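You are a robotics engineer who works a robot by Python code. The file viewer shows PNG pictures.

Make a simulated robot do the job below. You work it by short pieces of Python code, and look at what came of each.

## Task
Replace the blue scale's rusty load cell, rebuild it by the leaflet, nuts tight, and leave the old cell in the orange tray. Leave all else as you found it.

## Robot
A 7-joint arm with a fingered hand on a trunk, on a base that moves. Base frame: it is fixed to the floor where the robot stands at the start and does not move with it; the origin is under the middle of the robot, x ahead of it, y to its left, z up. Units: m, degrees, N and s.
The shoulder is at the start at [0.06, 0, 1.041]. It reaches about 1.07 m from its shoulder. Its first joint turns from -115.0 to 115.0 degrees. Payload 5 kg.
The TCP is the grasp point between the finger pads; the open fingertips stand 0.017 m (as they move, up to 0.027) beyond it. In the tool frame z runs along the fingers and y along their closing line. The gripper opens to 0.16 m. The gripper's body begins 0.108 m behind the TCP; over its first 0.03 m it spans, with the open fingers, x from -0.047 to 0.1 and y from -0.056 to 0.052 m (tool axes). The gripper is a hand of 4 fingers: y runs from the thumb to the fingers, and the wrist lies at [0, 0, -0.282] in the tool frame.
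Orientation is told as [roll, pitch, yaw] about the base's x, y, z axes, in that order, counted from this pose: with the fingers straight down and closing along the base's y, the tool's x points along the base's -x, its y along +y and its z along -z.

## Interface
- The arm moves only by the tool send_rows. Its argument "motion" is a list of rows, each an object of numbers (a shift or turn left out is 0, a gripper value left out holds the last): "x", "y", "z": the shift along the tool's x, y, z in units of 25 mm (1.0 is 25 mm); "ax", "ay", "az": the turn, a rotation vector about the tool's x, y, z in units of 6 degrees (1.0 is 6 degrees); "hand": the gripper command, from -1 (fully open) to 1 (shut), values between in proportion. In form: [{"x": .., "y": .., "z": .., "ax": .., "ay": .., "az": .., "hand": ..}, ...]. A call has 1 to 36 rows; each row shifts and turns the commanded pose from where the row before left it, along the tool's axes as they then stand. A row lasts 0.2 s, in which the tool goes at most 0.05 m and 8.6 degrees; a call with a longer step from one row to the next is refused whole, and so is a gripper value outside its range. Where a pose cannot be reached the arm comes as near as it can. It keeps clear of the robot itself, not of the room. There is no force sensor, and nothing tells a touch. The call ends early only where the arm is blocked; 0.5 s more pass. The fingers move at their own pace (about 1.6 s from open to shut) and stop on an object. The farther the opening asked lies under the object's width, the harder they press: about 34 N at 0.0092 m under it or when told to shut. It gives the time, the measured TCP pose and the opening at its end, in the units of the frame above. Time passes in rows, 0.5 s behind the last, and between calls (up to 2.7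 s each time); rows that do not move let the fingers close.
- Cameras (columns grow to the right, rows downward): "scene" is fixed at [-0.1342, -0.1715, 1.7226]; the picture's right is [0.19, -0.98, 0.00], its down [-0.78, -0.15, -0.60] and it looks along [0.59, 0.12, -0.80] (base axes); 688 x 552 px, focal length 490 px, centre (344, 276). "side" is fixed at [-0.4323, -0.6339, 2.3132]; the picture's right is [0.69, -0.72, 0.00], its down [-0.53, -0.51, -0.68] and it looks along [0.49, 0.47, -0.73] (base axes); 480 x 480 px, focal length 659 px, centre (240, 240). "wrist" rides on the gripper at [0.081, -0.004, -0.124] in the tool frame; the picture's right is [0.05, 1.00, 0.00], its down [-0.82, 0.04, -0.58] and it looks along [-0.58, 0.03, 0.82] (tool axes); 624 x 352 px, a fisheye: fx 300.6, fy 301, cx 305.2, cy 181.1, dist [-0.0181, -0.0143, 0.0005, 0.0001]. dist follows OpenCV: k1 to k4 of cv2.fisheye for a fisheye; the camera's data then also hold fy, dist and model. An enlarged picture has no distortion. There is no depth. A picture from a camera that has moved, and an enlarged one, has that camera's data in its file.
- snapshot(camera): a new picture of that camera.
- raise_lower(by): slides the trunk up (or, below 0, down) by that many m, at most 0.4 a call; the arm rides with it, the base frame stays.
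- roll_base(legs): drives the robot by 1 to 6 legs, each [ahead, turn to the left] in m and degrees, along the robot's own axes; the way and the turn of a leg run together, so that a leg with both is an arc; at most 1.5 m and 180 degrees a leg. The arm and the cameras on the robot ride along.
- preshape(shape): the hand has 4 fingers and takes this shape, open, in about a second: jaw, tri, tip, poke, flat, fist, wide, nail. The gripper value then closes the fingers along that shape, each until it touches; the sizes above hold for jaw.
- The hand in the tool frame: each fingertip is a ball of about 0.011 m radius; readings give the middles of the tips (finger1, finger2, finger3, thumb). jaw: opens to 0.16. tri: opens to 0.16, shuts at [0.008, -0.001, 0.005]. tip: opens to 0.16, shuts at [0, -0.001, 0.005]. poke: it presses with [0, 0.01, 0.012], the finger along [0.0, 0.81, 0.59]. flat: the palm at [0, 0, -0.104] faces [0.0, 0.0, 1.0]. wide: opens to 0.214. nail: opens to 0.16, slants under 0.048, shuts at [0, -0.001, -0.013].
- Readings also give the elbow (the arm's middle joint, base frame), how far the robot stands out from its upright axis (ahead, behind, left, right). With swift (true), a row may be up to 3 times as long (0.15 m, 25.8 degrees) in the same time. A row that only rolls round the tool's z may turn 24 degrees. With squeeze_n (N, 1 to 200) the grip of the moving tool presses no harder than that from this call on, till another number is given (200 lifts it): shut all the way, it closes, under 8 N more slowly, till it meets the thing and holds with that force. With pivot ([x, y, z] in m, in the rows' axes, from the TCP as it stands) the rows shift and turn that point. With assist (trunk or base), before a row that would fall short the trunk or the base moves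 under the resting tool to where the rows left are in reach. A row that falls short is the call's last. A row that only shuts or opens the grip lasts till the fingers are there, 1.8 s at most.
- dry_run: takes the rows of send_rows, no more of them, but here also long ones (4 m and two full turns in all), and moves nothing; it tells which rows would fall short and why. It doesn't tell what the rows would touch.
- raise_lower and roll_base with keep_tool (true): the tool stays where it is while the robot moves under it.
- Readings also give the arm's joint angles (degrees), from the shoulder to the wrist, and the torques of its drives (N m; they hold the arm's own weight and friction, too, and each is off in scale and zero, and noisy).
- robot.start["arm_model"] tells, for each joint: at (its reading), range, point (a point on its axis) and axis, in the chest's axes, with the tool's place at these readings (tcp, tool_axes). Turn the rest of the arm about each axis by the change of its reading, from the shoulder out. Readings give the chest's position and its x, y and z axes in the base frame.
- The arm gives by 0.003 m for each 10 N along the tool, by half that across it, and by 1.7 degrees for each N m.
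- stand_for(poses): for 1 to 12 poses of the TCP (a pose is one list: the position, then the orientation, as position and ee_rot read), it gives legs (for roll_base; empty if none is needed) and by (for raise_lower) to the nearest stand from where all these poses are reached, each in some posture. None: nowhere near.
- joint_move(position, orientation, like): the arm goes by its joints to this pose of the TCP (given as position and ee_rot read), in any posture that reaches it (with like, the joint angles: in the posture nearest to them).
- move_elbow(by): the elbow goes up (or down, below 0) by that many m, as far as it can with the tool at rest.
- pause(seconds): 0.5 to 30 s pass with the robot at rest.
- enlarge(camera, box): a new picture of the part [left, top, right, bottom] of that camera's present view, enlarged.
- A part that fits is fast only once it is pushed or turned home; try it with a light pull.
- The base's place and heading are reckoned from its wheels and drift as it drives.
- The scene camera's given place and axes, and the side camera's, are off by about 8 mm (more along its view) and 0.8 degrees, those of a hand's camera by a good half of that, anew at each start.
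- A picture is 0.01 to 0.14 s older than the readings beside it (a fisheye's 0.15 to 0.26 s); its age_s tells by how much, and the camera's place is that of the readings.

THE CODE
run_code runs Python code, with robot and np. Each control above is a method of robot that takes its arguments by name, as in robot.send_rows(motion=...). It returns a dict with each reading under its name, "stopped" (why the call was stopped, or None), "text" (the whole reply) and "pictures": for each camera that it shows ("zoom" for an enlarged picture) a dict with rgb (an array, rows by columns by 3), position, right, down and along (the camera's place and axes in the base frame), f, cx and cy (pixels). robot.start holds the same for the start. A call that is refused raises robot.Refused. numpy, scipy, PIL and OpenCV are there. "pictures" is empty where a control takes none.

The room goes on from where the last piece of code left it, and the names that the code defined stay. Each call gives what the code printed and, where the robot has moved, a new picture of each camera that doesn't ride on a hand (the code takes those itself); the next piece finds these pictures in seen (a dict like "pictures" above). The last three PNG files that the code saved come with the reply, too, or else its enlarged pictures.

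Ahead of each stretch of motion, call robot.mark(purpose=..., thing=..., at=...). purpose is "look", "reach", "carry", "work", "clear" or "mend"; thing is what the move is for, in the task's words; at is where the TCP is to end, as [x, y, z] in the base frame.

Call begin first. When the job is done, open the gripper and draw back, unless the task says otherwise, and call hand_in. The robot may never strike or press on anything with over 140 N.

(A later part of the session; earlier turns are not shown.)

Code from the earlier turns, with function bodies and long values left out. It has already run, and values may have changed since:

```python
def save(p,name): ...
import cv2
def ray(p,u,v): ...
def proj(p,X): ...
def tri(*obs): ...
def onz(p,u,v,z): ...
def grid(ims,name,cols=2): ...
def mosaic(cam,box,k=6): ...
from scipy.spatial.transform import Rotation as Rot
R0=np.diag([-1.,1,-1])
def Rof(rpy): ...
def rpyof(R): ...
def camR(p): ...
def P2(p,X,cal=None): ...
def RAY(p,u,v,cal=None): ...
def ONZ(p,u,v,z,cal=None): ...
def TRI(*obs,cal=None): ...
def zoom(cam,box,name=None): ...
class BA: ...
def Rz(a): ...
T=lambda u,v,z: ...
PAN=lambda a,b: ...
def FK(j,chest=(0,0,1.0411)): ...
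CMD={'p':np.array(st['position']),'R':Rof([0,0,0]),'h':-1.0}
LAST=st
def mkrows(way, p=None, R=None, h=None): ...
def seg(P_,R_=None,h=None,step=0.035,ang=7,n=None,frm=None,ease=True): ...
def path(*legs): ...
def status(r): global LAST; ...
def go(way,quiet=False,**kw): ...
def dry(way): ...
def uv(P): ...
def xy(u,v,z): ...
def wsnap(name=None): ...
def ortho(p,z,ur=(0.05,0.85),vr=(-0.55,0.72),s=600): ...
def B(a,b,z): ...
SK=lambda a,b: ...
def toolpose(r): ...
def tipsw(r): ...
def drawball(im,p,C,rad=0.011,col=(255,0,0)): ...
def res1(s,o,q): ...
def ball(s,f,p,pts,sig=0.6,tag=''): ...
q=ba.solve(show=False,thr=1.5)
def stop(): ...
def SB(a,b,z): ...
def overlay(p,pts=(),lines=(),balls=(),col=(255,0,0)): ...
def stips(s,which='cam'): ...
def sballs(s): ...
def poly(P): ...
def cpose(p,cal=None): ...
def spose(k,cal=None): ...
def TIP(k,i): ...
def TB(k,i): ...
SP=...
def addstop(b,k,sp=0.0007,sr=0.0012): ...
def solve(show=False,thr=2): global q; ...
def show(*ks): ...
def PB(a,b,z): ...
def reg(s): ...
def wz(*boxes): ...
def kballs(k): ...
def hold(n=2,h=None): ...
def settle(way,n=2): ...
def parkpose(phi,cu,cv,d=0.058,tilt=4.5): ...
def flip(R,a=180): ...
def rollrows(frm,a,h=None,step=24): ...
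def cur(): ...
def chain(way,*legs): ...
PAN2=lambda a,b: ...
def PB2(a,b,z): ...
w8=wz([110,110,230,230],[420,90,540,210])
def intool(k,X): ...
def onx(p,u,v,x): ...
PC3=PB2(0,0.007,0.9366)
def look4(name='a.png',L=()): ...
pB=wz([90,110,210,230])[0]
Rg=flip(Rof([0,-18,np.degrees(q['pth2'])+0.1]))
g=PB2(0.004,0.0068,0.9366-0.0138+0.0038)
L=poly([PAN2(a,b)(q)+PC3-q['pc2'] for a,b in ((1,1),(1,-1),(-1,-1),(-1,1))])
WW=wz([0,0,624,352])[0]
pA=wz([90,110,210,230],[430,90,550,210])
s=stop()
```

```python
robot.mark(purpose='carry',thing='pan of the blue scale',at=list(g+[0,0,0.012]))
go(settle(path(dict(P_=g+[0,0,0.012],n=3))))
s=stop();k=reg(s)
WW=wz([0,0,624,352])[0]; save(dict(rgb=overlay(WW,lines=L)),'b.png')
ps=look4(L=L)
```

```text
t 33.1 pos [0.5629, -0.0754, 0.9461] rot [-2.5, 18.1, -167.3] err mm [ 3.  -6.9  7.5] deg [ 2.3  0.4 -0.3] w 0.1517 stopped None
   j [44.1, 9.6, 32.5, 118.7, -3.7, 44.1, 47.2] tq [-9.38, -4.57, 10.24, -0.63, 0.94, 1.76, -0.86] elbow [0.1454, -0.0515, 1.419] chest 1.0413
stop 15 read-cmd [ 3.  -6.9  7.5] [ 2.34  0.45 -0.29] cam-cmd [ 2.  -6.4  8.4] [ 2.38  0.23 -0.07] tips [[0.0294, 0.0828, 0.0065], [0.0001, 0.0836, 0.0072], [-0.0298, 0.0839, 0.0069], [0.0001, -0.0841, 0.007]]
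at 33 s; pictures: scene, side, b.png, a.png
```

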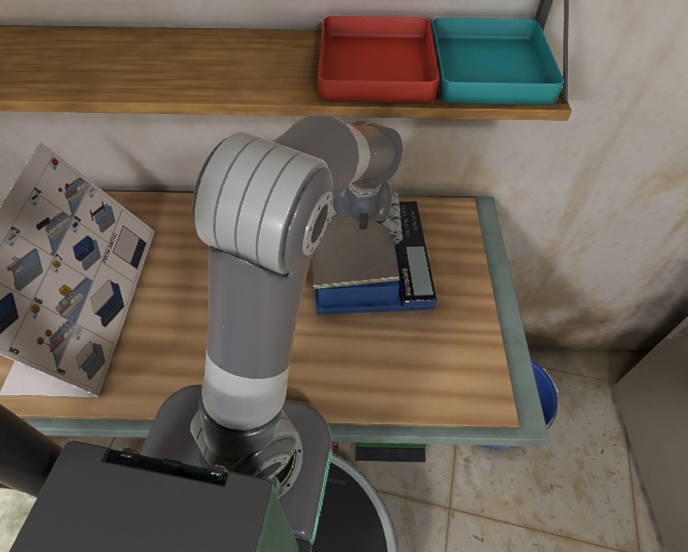

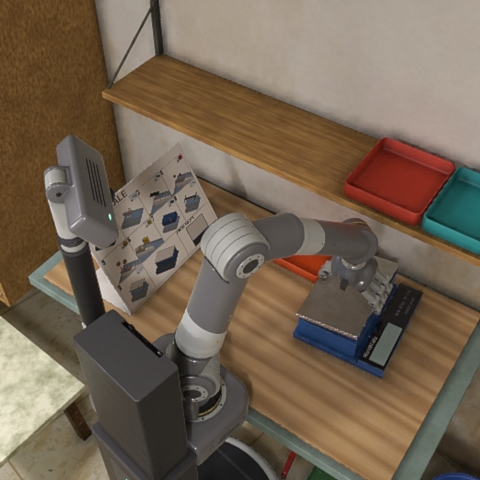

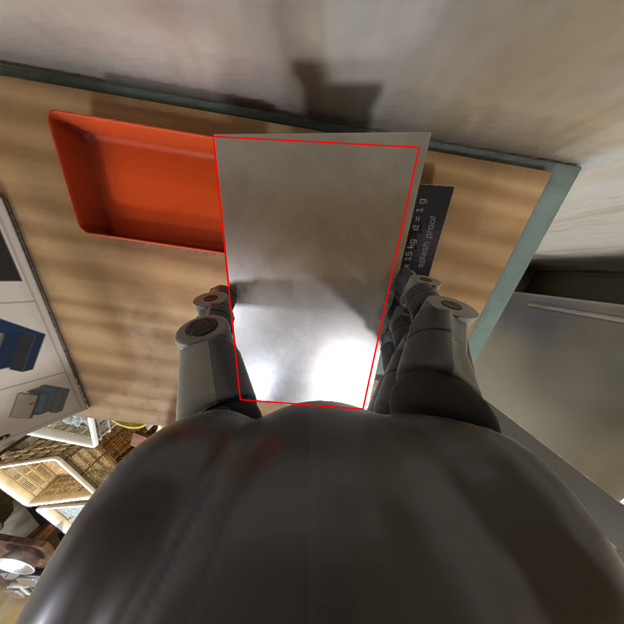

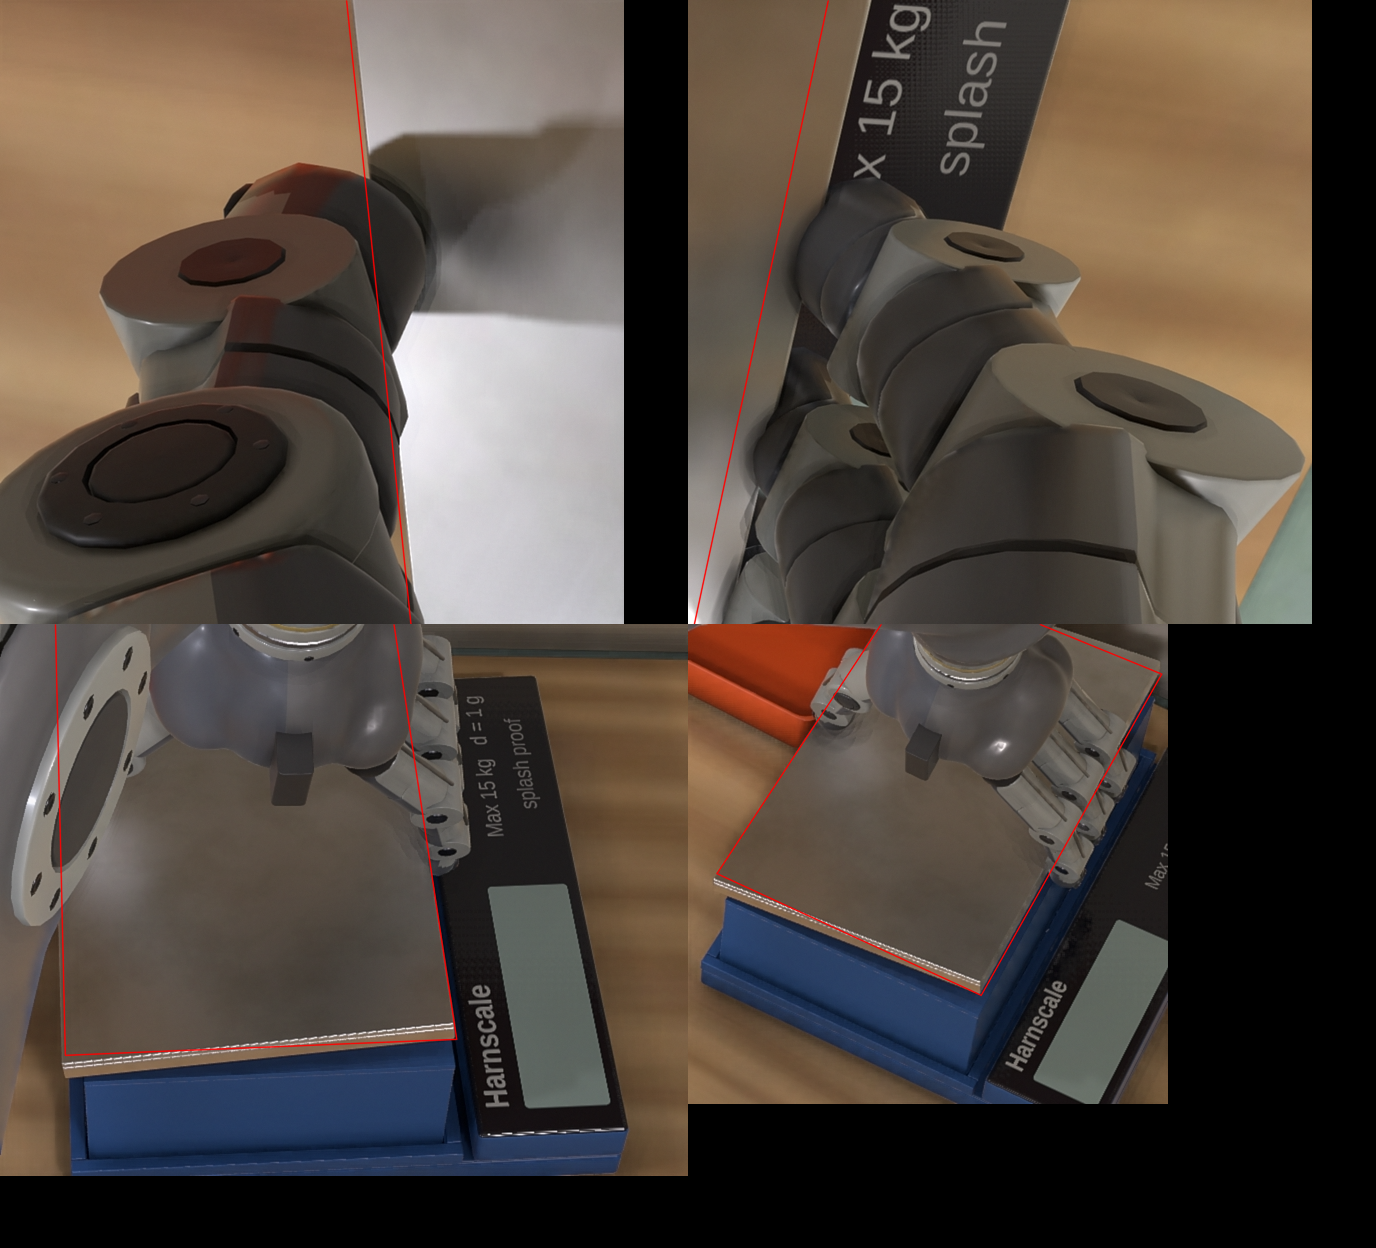

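```python
def flare(p,u,v,x,tip):
    d=onx(p,u,v,x); return d,round(float(np.degrees(np.arctan2(abs(tip[1])-abs(d[1]),tip[2]-d[2]))),1),round(float(np.hypot(tip[1]-d[1],tip[2]-d[2])),4)
print('s15 thumb',SP['s15']['tips'][3],flare(ps[0],232,262,0.012,SP['s15']['tips'][3]))
print('s15 f1',SP['s15']['tips'][0],flare(ps[1],297,247,0.041,SP['s15']['tips'][0]))
for p in w8: p['stop']='s8'
print('s8 thumb',SP['s8']['tips'][3],flare(w8[0],229,237,0.012,SP['s8']['tips'][3]))
print('s8 f1',SP['s8']['tips'][0],flare(w8[1],313,229,0.041,SP['s8']['tips'][0]))
print('s13c thumb',flare(pA[0],175,271,0.012,SP['s14']['tips'][3]),'f1',flare(pA[1],336,254,0.041,SP['s14']['tips'][0]))
robot.mark(purpose='mend',thing='pan of the blue scale',at=list(g+[0,0,0.008]))
go(settle(chain([],dict(P_=CMD['p'],h=-0.5,n=1),dict(P_=g+[0,0,0.008],h=-0.8,n=4)),2))
s=stop();k=reg(s)
ps=look4(L=L)
```

```text
s15 thumb [ 0.0001 -0.0841  0.007 ] (array([ 0.012 , -0.0893, -0.0177]), -11.9, 0.0252)
s15 f1 [0.0294 0.0828 0.0065] (array([ 0.041 ,  0.0846, -0.0184]), -4.1, 0.025)
s8 thumb [ 0.     -0.0783  0.0084] (array([ 0.012 , -0.0793, -0.0126]), -2.7, 0.021)
s8 f1 [0.0305 0.0803 0.0075] (array([ 0.041 ,  0.0811, -0.016 ]), -1.9, 0.0235)
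s13c thumb (array([ 0.012 , -0.0953, -0.0206]), 5.4, 0.0212) f1 (array([ 0.041 ,  0.0912, -0.0196]), 4.3, 0.0238)
t 35.0 pos [0.5608, -0.068, 0.9339] rot [0.1, 18.0, -166.1] err mm [ 0.9  0.5 -0.7] deg [-0.1 -0.   0.1] w 0.1923 stopped None
   j [41.8, 9.6, 32.2, 120.7, -6.6, 40.3, 52.1] tq [-0.04, -12.21, 2.09, -10.79, 0.0, -0.46, -0.36] elbow [0.1465, -0.0506, 1.4179] chest 1.041
stop 16 read-cmd [ 0.9  0.5 -0.7] [-0.09 -0.02  0.1 ] cam-cmd [ 1.6  1.7 -1.2] [-0.15 -0.09  0.22] tips [[0.0302, 0.1068, -0.0038], [0.0006, 0.1071, -0.0027], [-0.0301, 0.107, -0.0042], [0.0003, -0.1081, -0.006]]
at 35 s; pictures: scene, side, a.png
```

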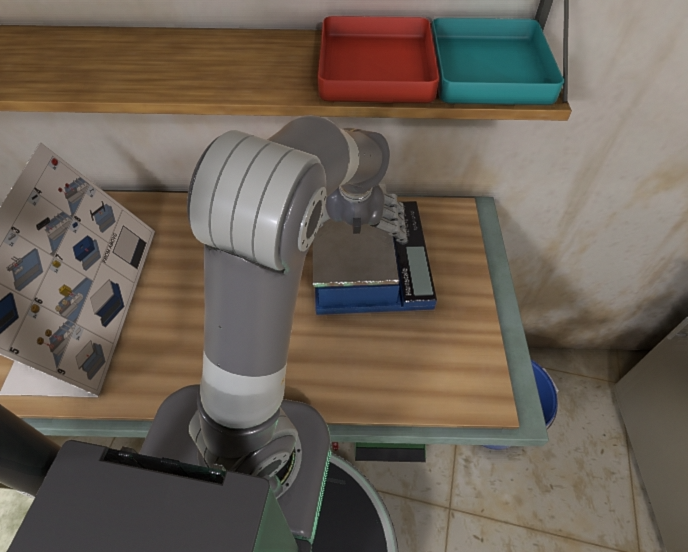

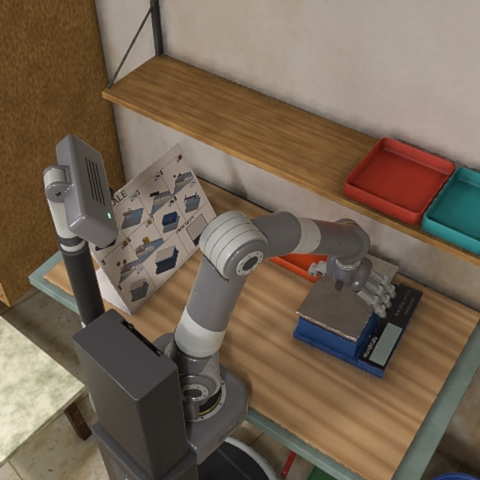

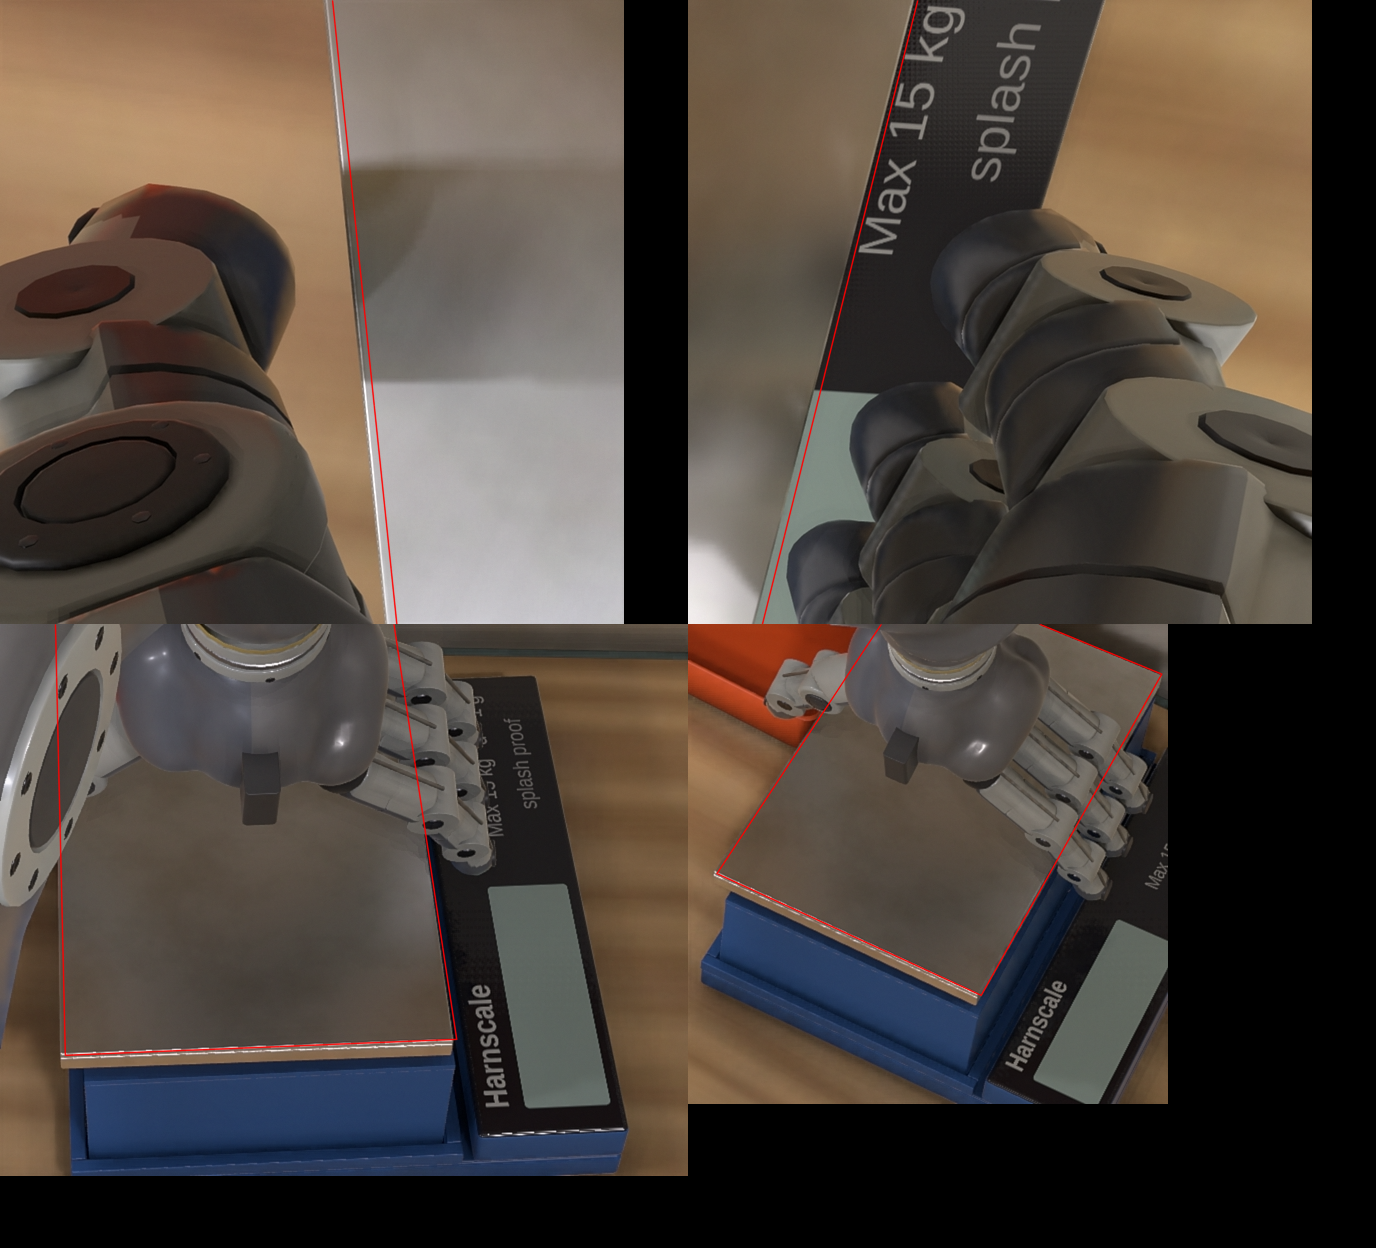

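```python
def RSC(psi,rho=0,yaw=None,fl=180):
    yaw=np.degrees(q['pth2'])+0.0 if yaw is None else yaw
    return Rz(np.radians(yaw))@Rot.from_euler('x',rho,degrees=True).as_matrix()@Rot.from_euler('y',-psi,degrees=True).as_matrix()@R0@Rz(np.radians(fl))
Rg=RSC(17.5,-2.5)
tl=np.array([[0.03,0.0935,0.004],[0,0.094,0.0035],[-0.03,0.095,0.003],[0,-0.097,0.001]])
g=PB2(0.002,0.0062,0.9265)
print(np.round((0.9366-(g+tl@Rg.T)[:,2])*1000,1),uv(g-Rg[:,2]*0.282))
robot.mark(purpose='reach',thing='pan of the blue scale',at=list(g))
go(settle(chain([],dict(P_=g,R_=Rg,n=2),dict(P_=g,n=1),dict(P_=g,h=1,n=1)),1),squeeze_n=200); print(LAST['fingertips'])
sh=PB2(0,-0.0035,0)-PB2(0,0,0)
robot.mark(purpose='carry',thing='pan of the blue scale',at=list(g+sh+[0,0,0.006]))
ims=[p['rgb'] for p in wz([90,110,210,230],[430,90,550,210])]
for dz in (0.002,0.004,0.006):
    go(path(dict(P_=g+sh+[0,0,dz],n=2))); print(LAST['fingertips'])
    if LAST['gripper_width']<0.162: break
s=stop();k=reg(s)
grid(ims,'b.png'); ps=look4(L=L)
```

```text
[ 0.8  9.3 17.8 15.3] [ 0.45374167 -0.15468082  1.1951922 ]
t 37.3 pos [0.5587, -0.0698, 0.9271] rot [2.7, 17.4, -165.7] err mm [ 0.6 -0.2  0.6] deg [-0.1  0.1 -0.2] w 0.1767 stopped None
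   j [39.5, 9.5, 31.0, 121.8, -10.5, 38.2, 57.2] tq [-0.43, -10.34, 2.46, -9.22, -0.04, -0.07, -0.4] elbow [0.1502, -0.0458, 1.4174] chest 1.0411
[[0.0297, 0.0931, 0.0054], [-0.0003, 0.0945, 0.0035], [-0.0301, 0.0962, 0.0027], [-0.0001, -0.0977, 0.0001]]
t 38.1 pos [0.5582, -0.0722, 0.9276] rot [2.5, 17.3, -165.8] err mm [-0.8  0.8 -0.9] deg [ 0.1  0.2 -0.2] w 0.1558 stopped None
   j [39.7, 9.5, 30.9, 121.6, -10.3, 38.7, 56.6] tq [1.03, -10.51, 0.8, -10.0, -0.54, -0.56, -0.41] elbow [0.1491, -0.0459, 1.4185] chest 1.041
[[0.03, 0.0916, 0.0048], [-0.0007, 0.0932, 0.0053], [-0.0305, 0.0925, 0.0032], [0.0002, -0.0997, -0.0001]]
stop 17 read-cmd [-0.8  0.8 -0.9] [ 0.07  0.21 -0.22] cam-cmd [ 0.2  2.4 -0.8] [ 0.01  0.2  -0.03] tips [[0.03, 0.0916, 0.0048], [-0.0007, 0.0932, 0.0053], [-0.0305, 0.0925, 0.0032], [0.0002, -0.0997, -0.0001]]
at 38 s; pictures: scene, side, b.png, a.png
```

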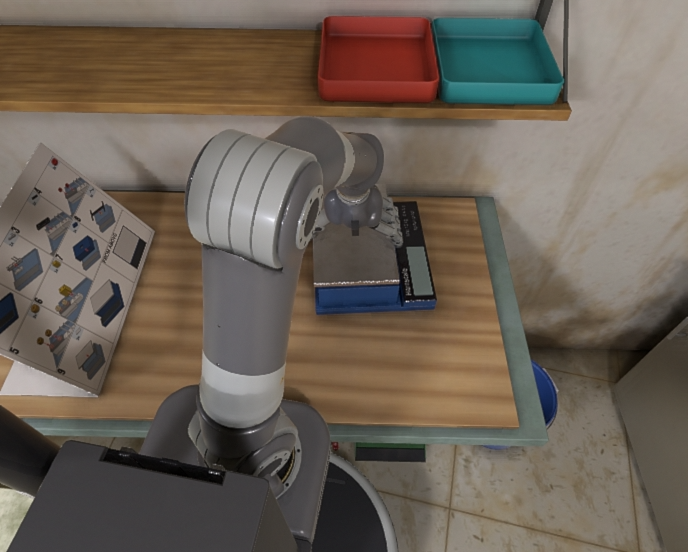

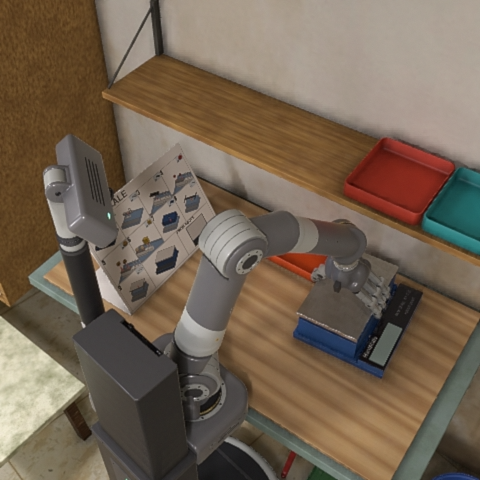

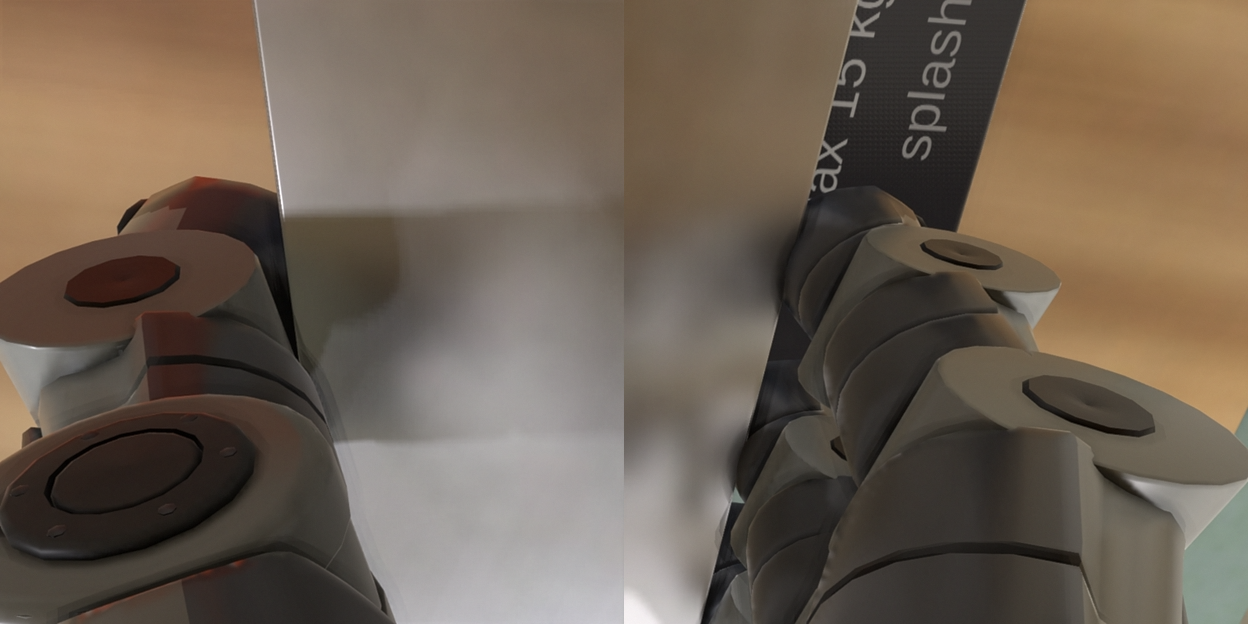

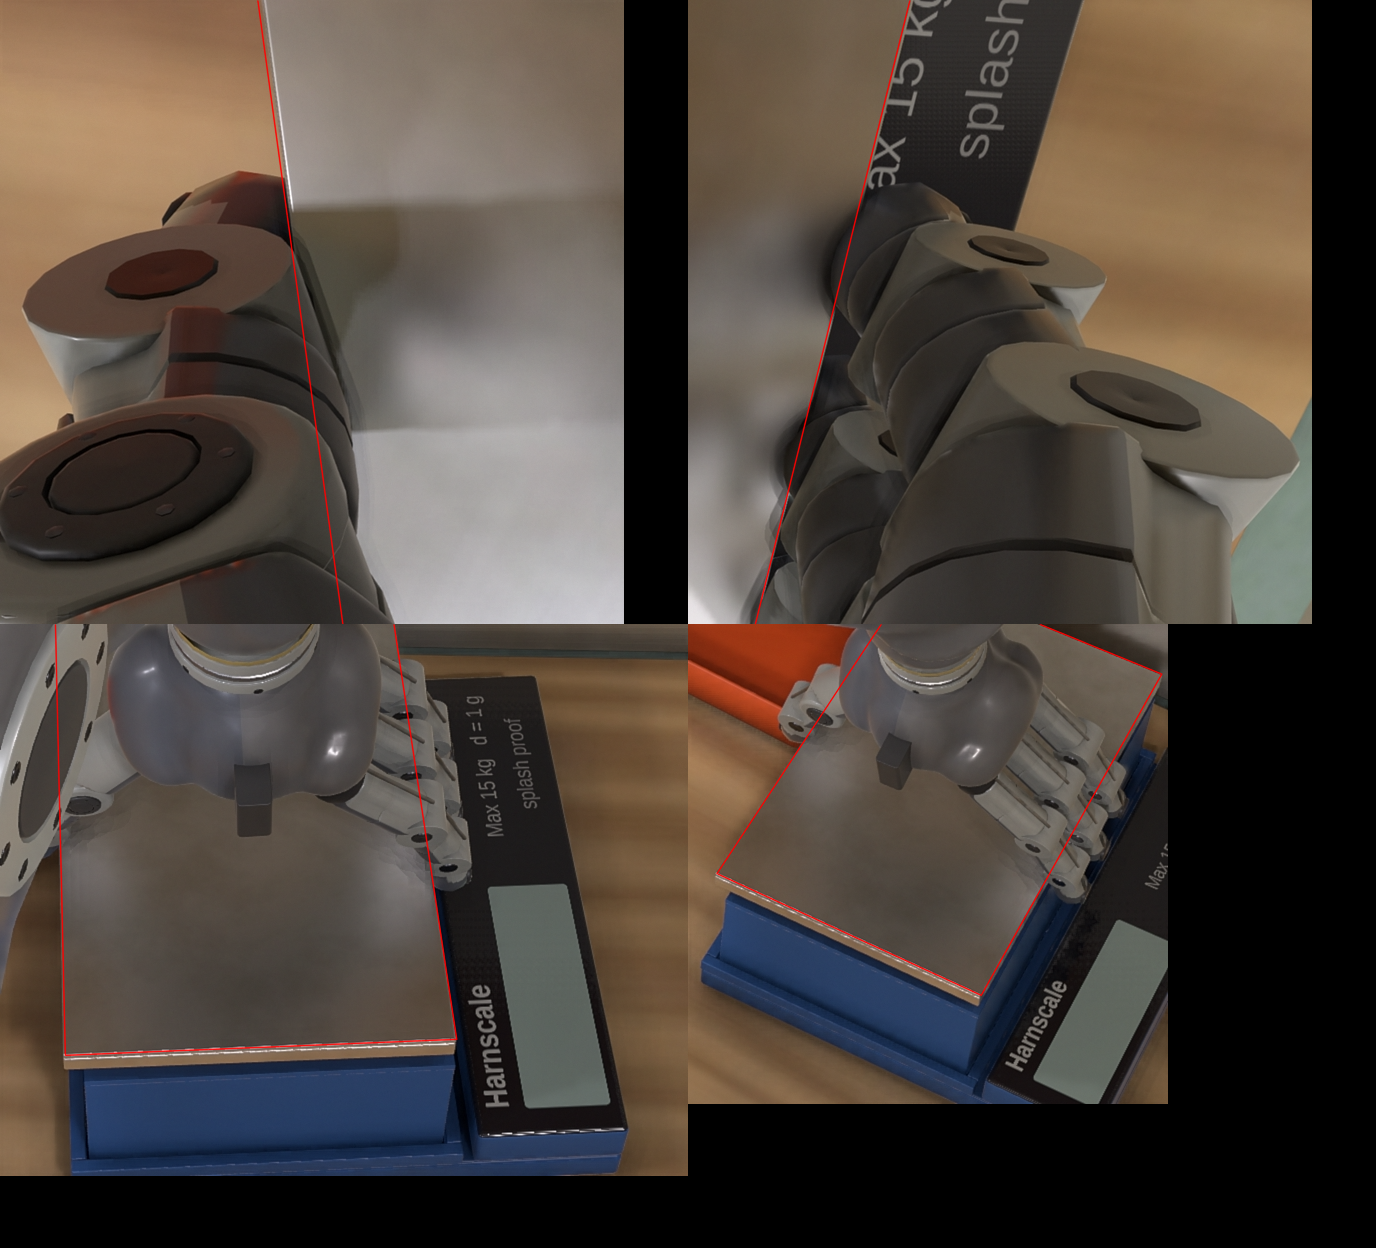

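```python
ims=[]
for dz in (0.004,0.006,0.008):
    go(path(dict(P_=g+sh+[0,0,dz],n=2))); print(LAST['fingertips'])
    ims+=[cv2.resize(p['rgb'],(416,416)) for p in wz([90,110,210,230],[430,90,550,210])]+[cv2.resize(overlay(zoom('scene',[305,245,415,333]),lines=L),(518,416))]
    if -LAST['fingertips'][3][1]<0.0945: break
s=stop();k=reg(s)
grid(ims,'a.png',3)
```

```text
t 38.9 pos [0.5601, -0.0731, 0.9289] rot [2.6, 17.3, -165.9] err mm [ 1.1 -0.1 -1.6] deg [-0.   0.2 -0.3] w 0.1557 stopped None
   j [39.7, 9.5, 30.9, 121.3, -10.4, 38.9, 56.5] tq [-0.52, -13.54, 2.11, -12.49, -0.06, -0.77, -0.38] elbow [0.1491, -0.0459, 1.4185] chest 1.0409
[[0.03, 0.0916, 0.0048], [0.0002, 0.0924, 0.0056], [-0.0305, 0.0925, 0.0032], [0.0002, -0.0997, -0.0001]]
t 39.5 pos [0.5594, -0.0725, 0.9304] rot [2.6, 17.4, -165.7] err mm [ 0.4  0.5 -2.1] deg [-0.   0.1 -0.1] w 0.1557 stopped None
   j [39.8, 9.2, 30.9, 121.5, -10.2, 39.0, 56.3] tq [-0.31, -13.84, 2.07, -12.41, -0.05, -0.79, -0.29] elbow [0.1437, -0.0465, 1.4171] chest 1.041
[[0.03, 0.0916, 0.0048], [0.0002, 0.0924, 0.0056], [-0.0305, 0.0925, 0.0032], [0.0002, -0.0997, -0.0001]]
t 40.0 pos [0.5591, -0.0717, 0.9338] rot [2.7, 17.4, -165.6] err mm [ 0.1  1.3 -0.7] deg [-0.1  0.1 -0.1] w 0.1619 stopped None
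   j [39.8, 9.0, 30.9, 121.3, -10.2, 39.4, 56.2] tq [0.0, -13.62, 1.97, -12.69, -0.12, -0.62, -0.36] elbow [0.1449, -0.0453, 1.4162] chest 1.041
[[0.0301, 0.0909, 0.0064], [0.0002, 0.0931, 0.0049], [-0.0298, 0.0935, 0.0036], [0.0002, -0.0997, -0.0001]]
stop 18 read-cmd [ 0.1  1.3 -0.7] [-0.09  0.06 -0.08] cam-cmd [ 1.   1.6 -1.8] [-0.15  0.11 -0.05] tips [[0.0301, 0.0909, 0.0064], [0.0002, 0.0931, 0.0049], [-0.0298, 0.0935, 0.0036], [0.0002, -0.0997, -0.0001]]
at 40 s; pictures: scene, side, a.png
```

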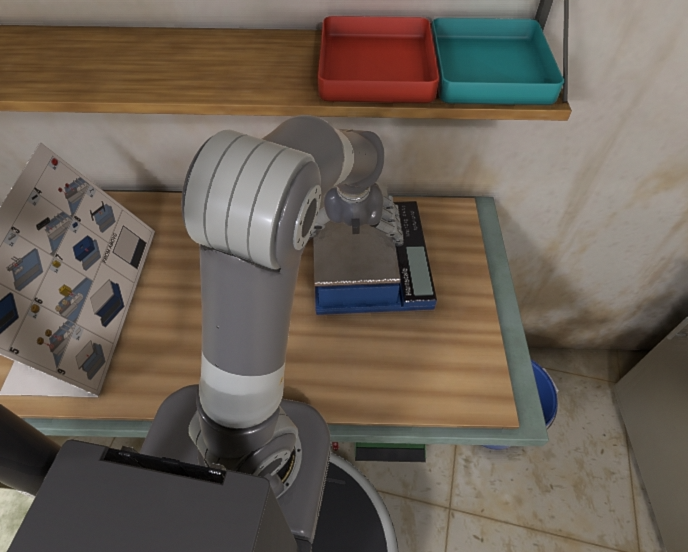

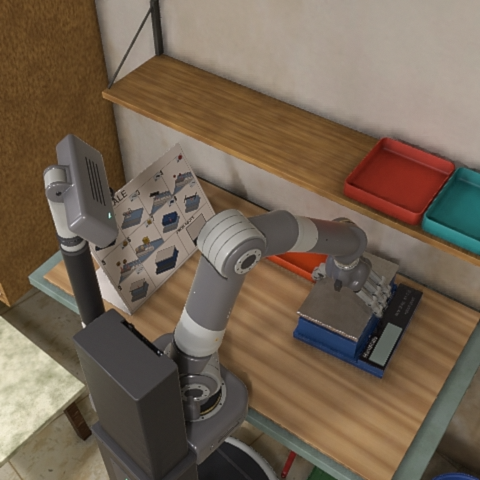

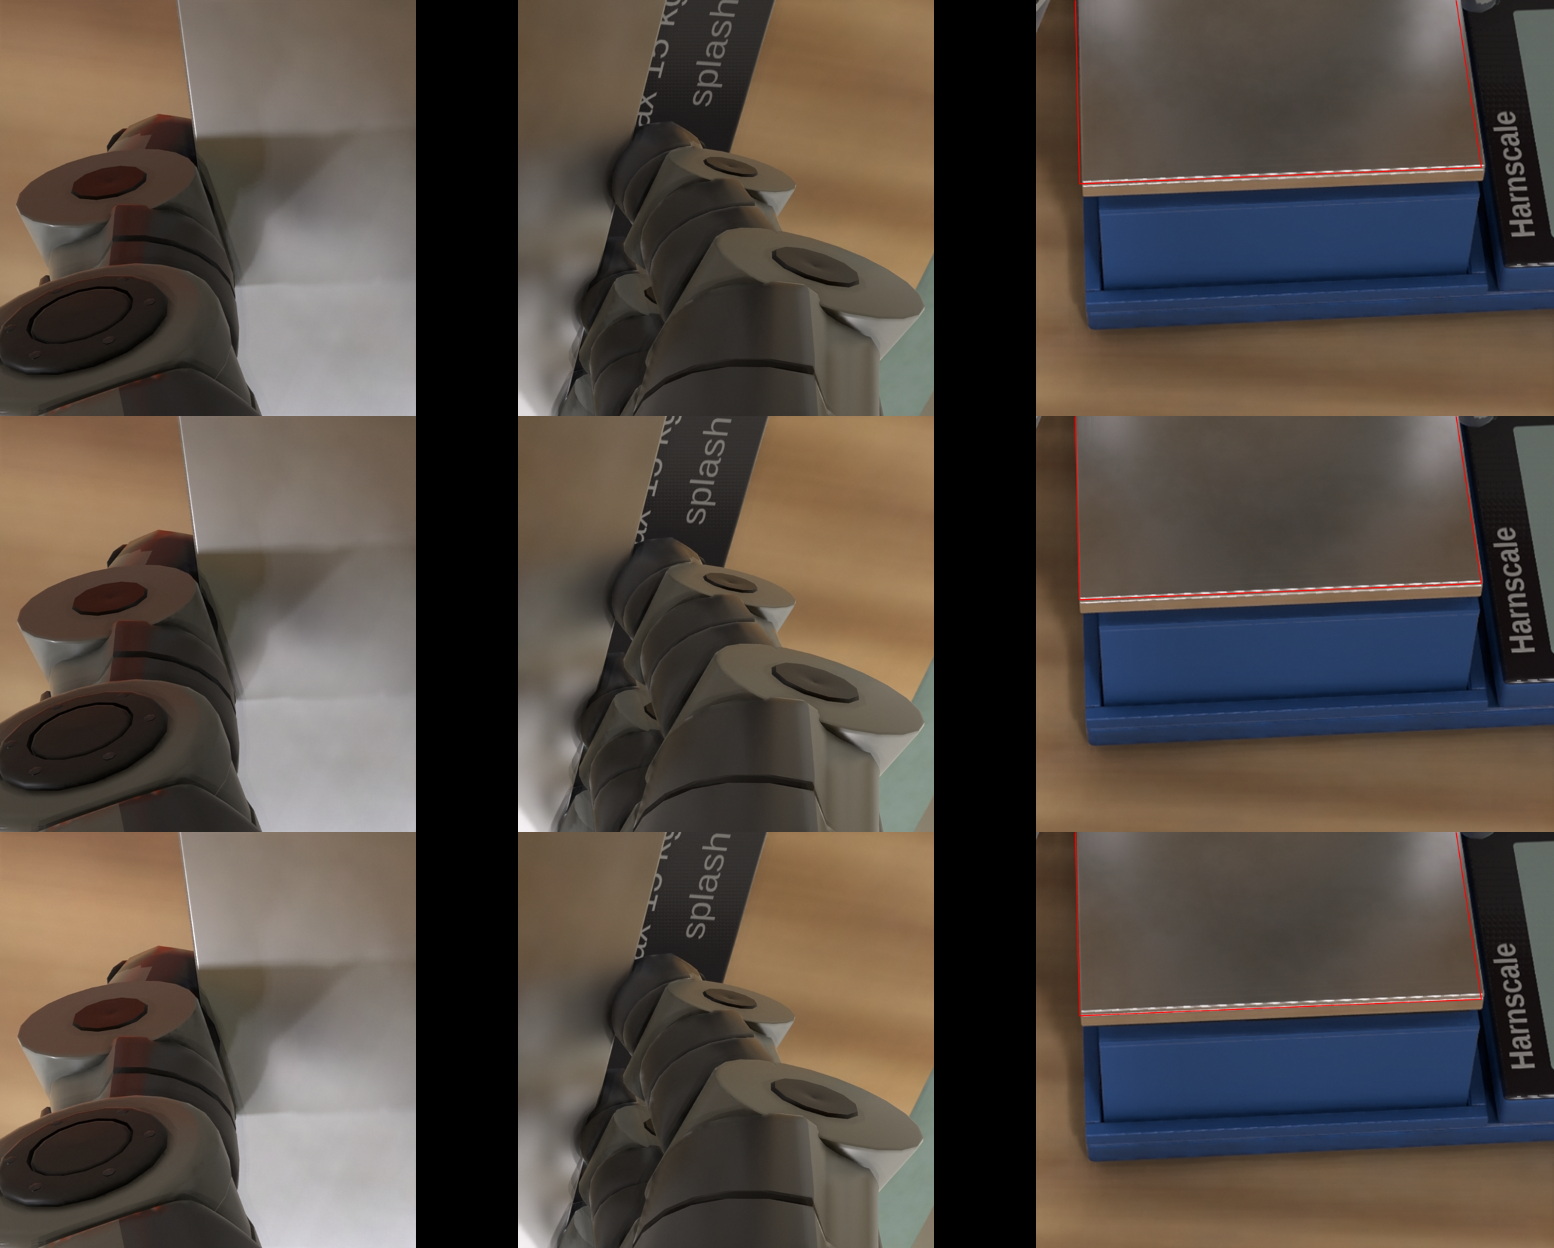

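```python
WA=wz([0,0,624,352])[0]; a_=wz([90,110,210,230],[430,90,550,210])
go(settle(path(dict(P_=g+sh+[0,0,0.018],n=5)),1)); print(LAST['fingertips'])
s=stop();k=reg(s)
WB=wz([0,0,624,352])[0]; b_=wz([90,110,210,230],[430,90,550,210])
grid([p['rgb'] for p in [WA]+a_+[WB]+b_],'a.png',3)
zoom('scene',[305,245,415,333],'b.png')
```

```text
t 41.7 pos [0.5581, -0.0666, 0.9515] rot [4.7, 17.2, -164.5] err mm [-0.9  6.4  7. ] deg [-2.  -0.2  0.4] w 0.1518 stopped None
   j [38.8, 7.0, 31.0, 120.7, -12.1, 41.5, 57.0] tq [8.1, -6.63, -6.56, -9.79, -1.97, -1.55, 0.14] elbow [0.1314, -0.0335, 1.4217] chest 1.042
[[0.0296, 0.0629, 0.0109], [-0.0002, 0.0698, 0.0095], [-0.0301, 0.0861, 0.0071], [0.0002, -0.0844, 0.0069]]
stop 19 read-cmd [-0.9  6.4  7. ] [-1.99 -0.24  0.43] cam-cmd [-0.4  7.7  6.5] [-1.88 -0.39  0.66] tips [[0.0296, 0.0629, 0.0109], [-0.0002, 0.0698, 0.0095], [-0.0301, 0.0861, 0.0071], [0.0002, -0.0844, 0.0069]]
at 42 s; pictures: scene, side, a.png, b.png
```

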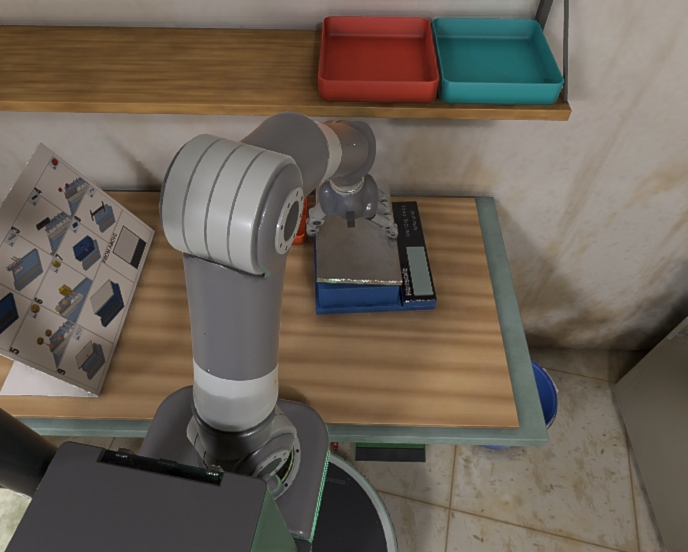

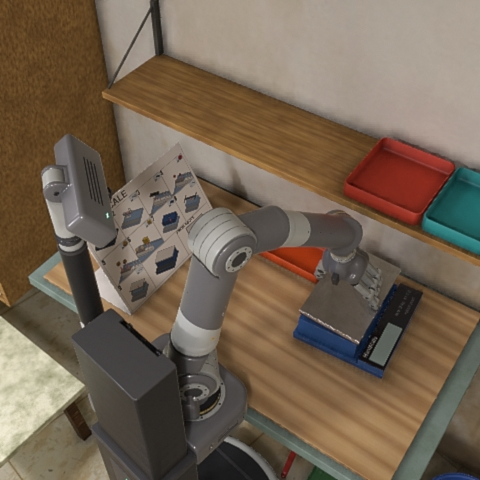

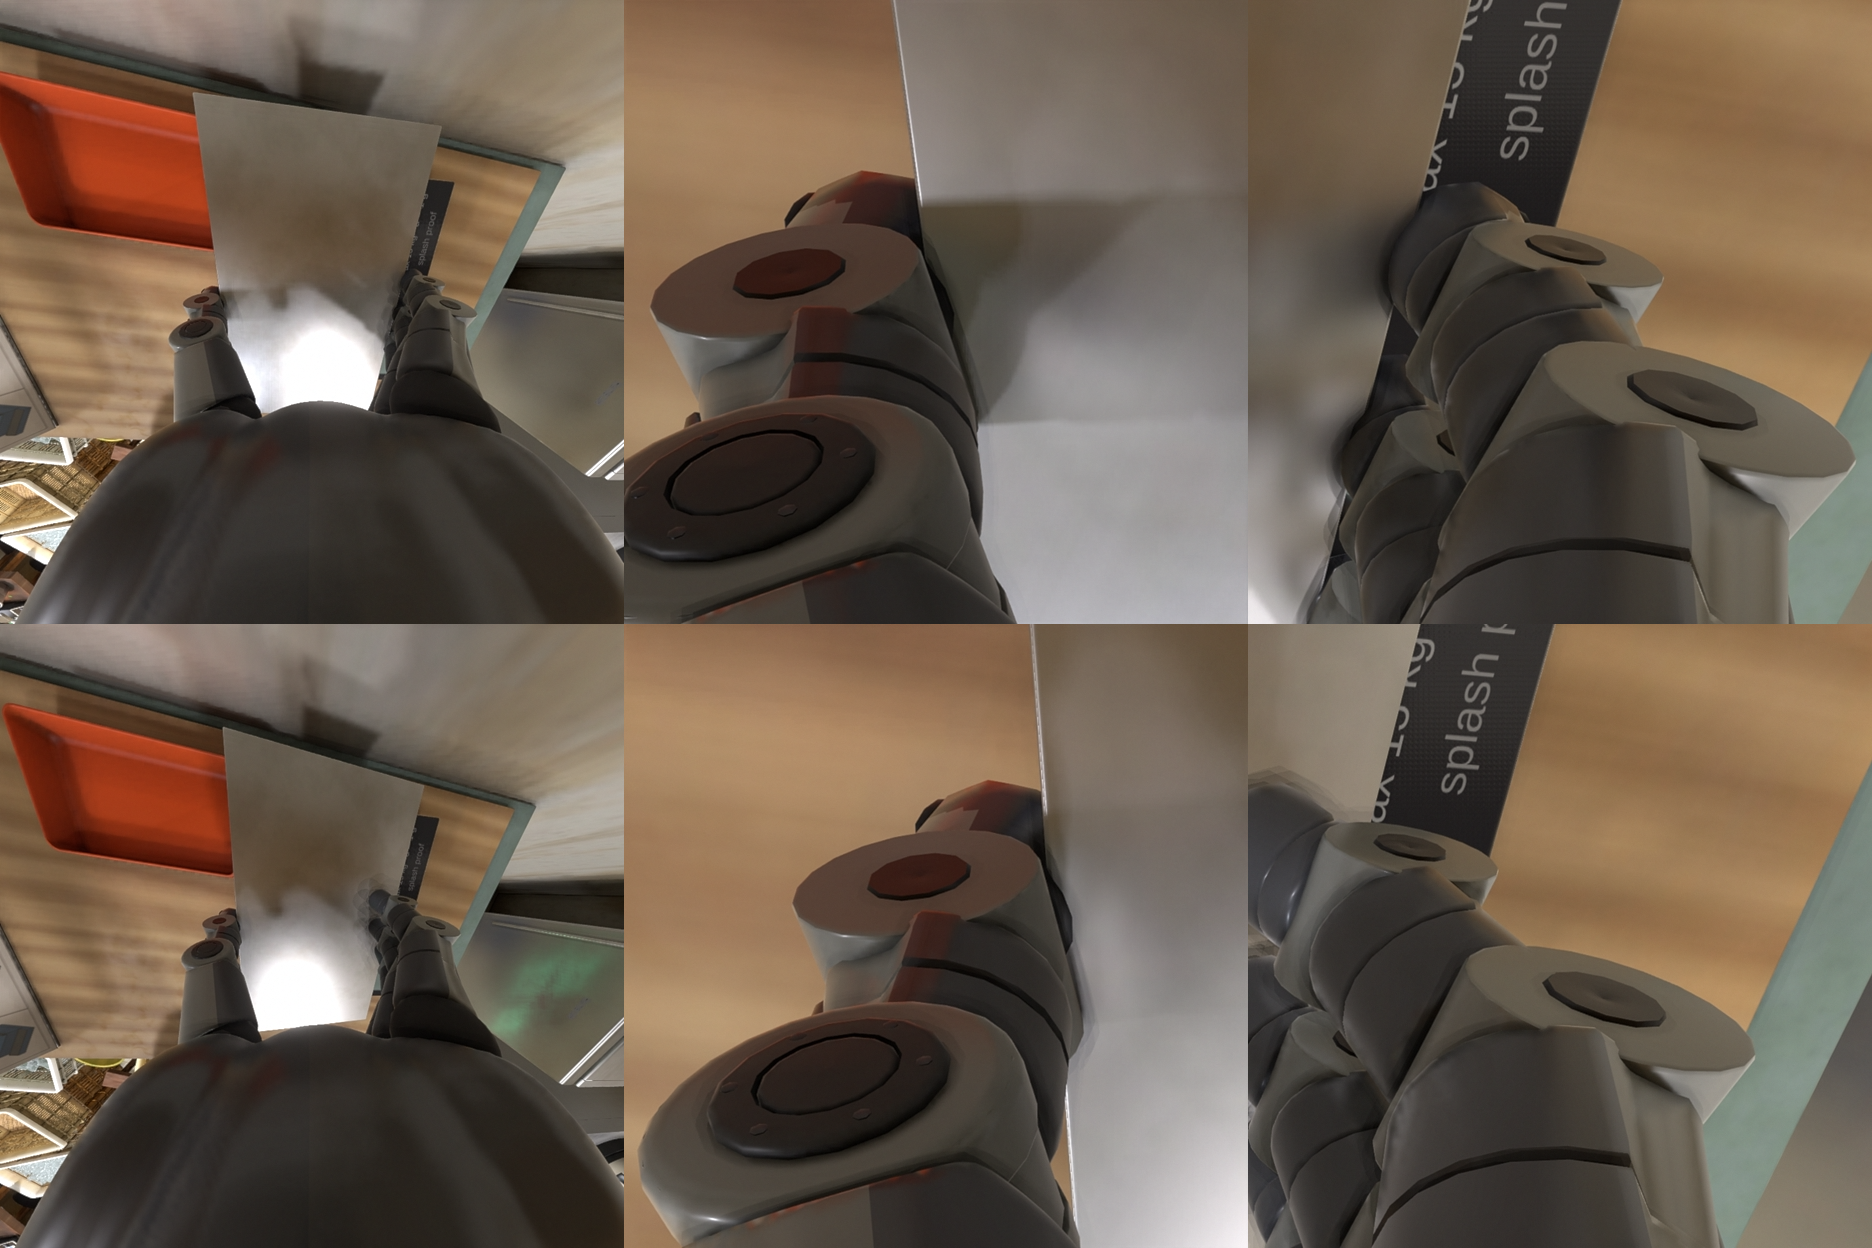

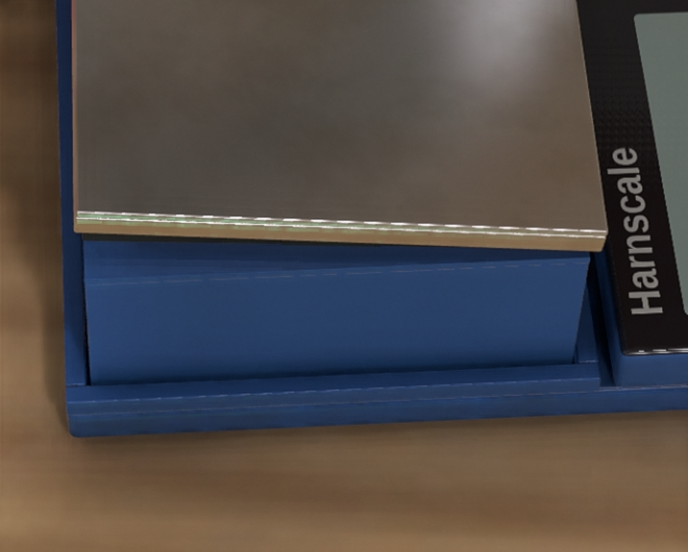

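```python
robot.mark(purpose='mend',thing='pan of the blue scale',at=list(g+sh+[0,0,0.012]))
go(settle(chain([],dict(P_=CMD['p']+[0,0,-0.002],h=-0.5,n=1),dict(P_=g+sh+[0,0,0.012],h=-0.8,n=4)),2))
s=stop();k=reg(s)
P_,R_=spose(k); Wc=P_-R_[:,2]*0.282
_,_,pts,axs=FK(LAST['joint angles']); print(Wc,pts[5],axs[4:7])
z1=zoom('scene',[290,90,410,186]); z2=zoom('side',[310,190,400,280])
SH=[(xy(q['us'],-0.5,q['zs']),xy(q['us'],0.3,q['zs']))]
ax=[(Wc,Wc+axs[5]*0.08),(Wc,Wc-axs[4]*0.1),(Wc,Wc+axs[6]*0.1)]
grid([overlay(p,lines=SH+ax,balls=[(Wc,0.045),(Wc,0.06)]) for p in (z1,z2)],'b.png')
ps=look4(L=L)
```

```text
t 43.7 pos [0.5604, -0.0733, 0.938] rot [2.7, 17.4, -165.8] err mm [ 1.4 -0.3 -0.5] deg [-0.1  0.1 -0.3] w 0.194 stopped None
   j [39.8, 8.6, 30.8, 120.8, -10.0, 40.4, 55.4] tq [0.05, -11.57, 2.06, -11.06, -0.04, -0.37, -0.38] elbow [0.1443, -0.0439, 1.4181] chest 1.0402
stop 20 read-cmd [ 1.4 -0.3 -0.5] [-0.09  0.06 -0.28] cam-cmd [ 0.4 -0.8  0.4] [-0.08 -0.01 -0.01] tips [[0.0295, 0.1058, -0.0041], [-0.0001, 0.1075, -0.0044], [-0.0297, 0.1076, -0.004], [0.0001, -0.1101, -0.0066]]
[ 0.47483485 -0.08154621  1.20720263] [ 0.47485633 -0.08060185  1.2071943 ] [[ 0.78322747 -0.08011647 -0.61655176]
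 [ 0.43853364  0.82303706 -0.36096848]
 [ 0.30111083  0.02923952 -0.95314076]]
at 44 s; pictures: scene, side, b.png, a.png
```

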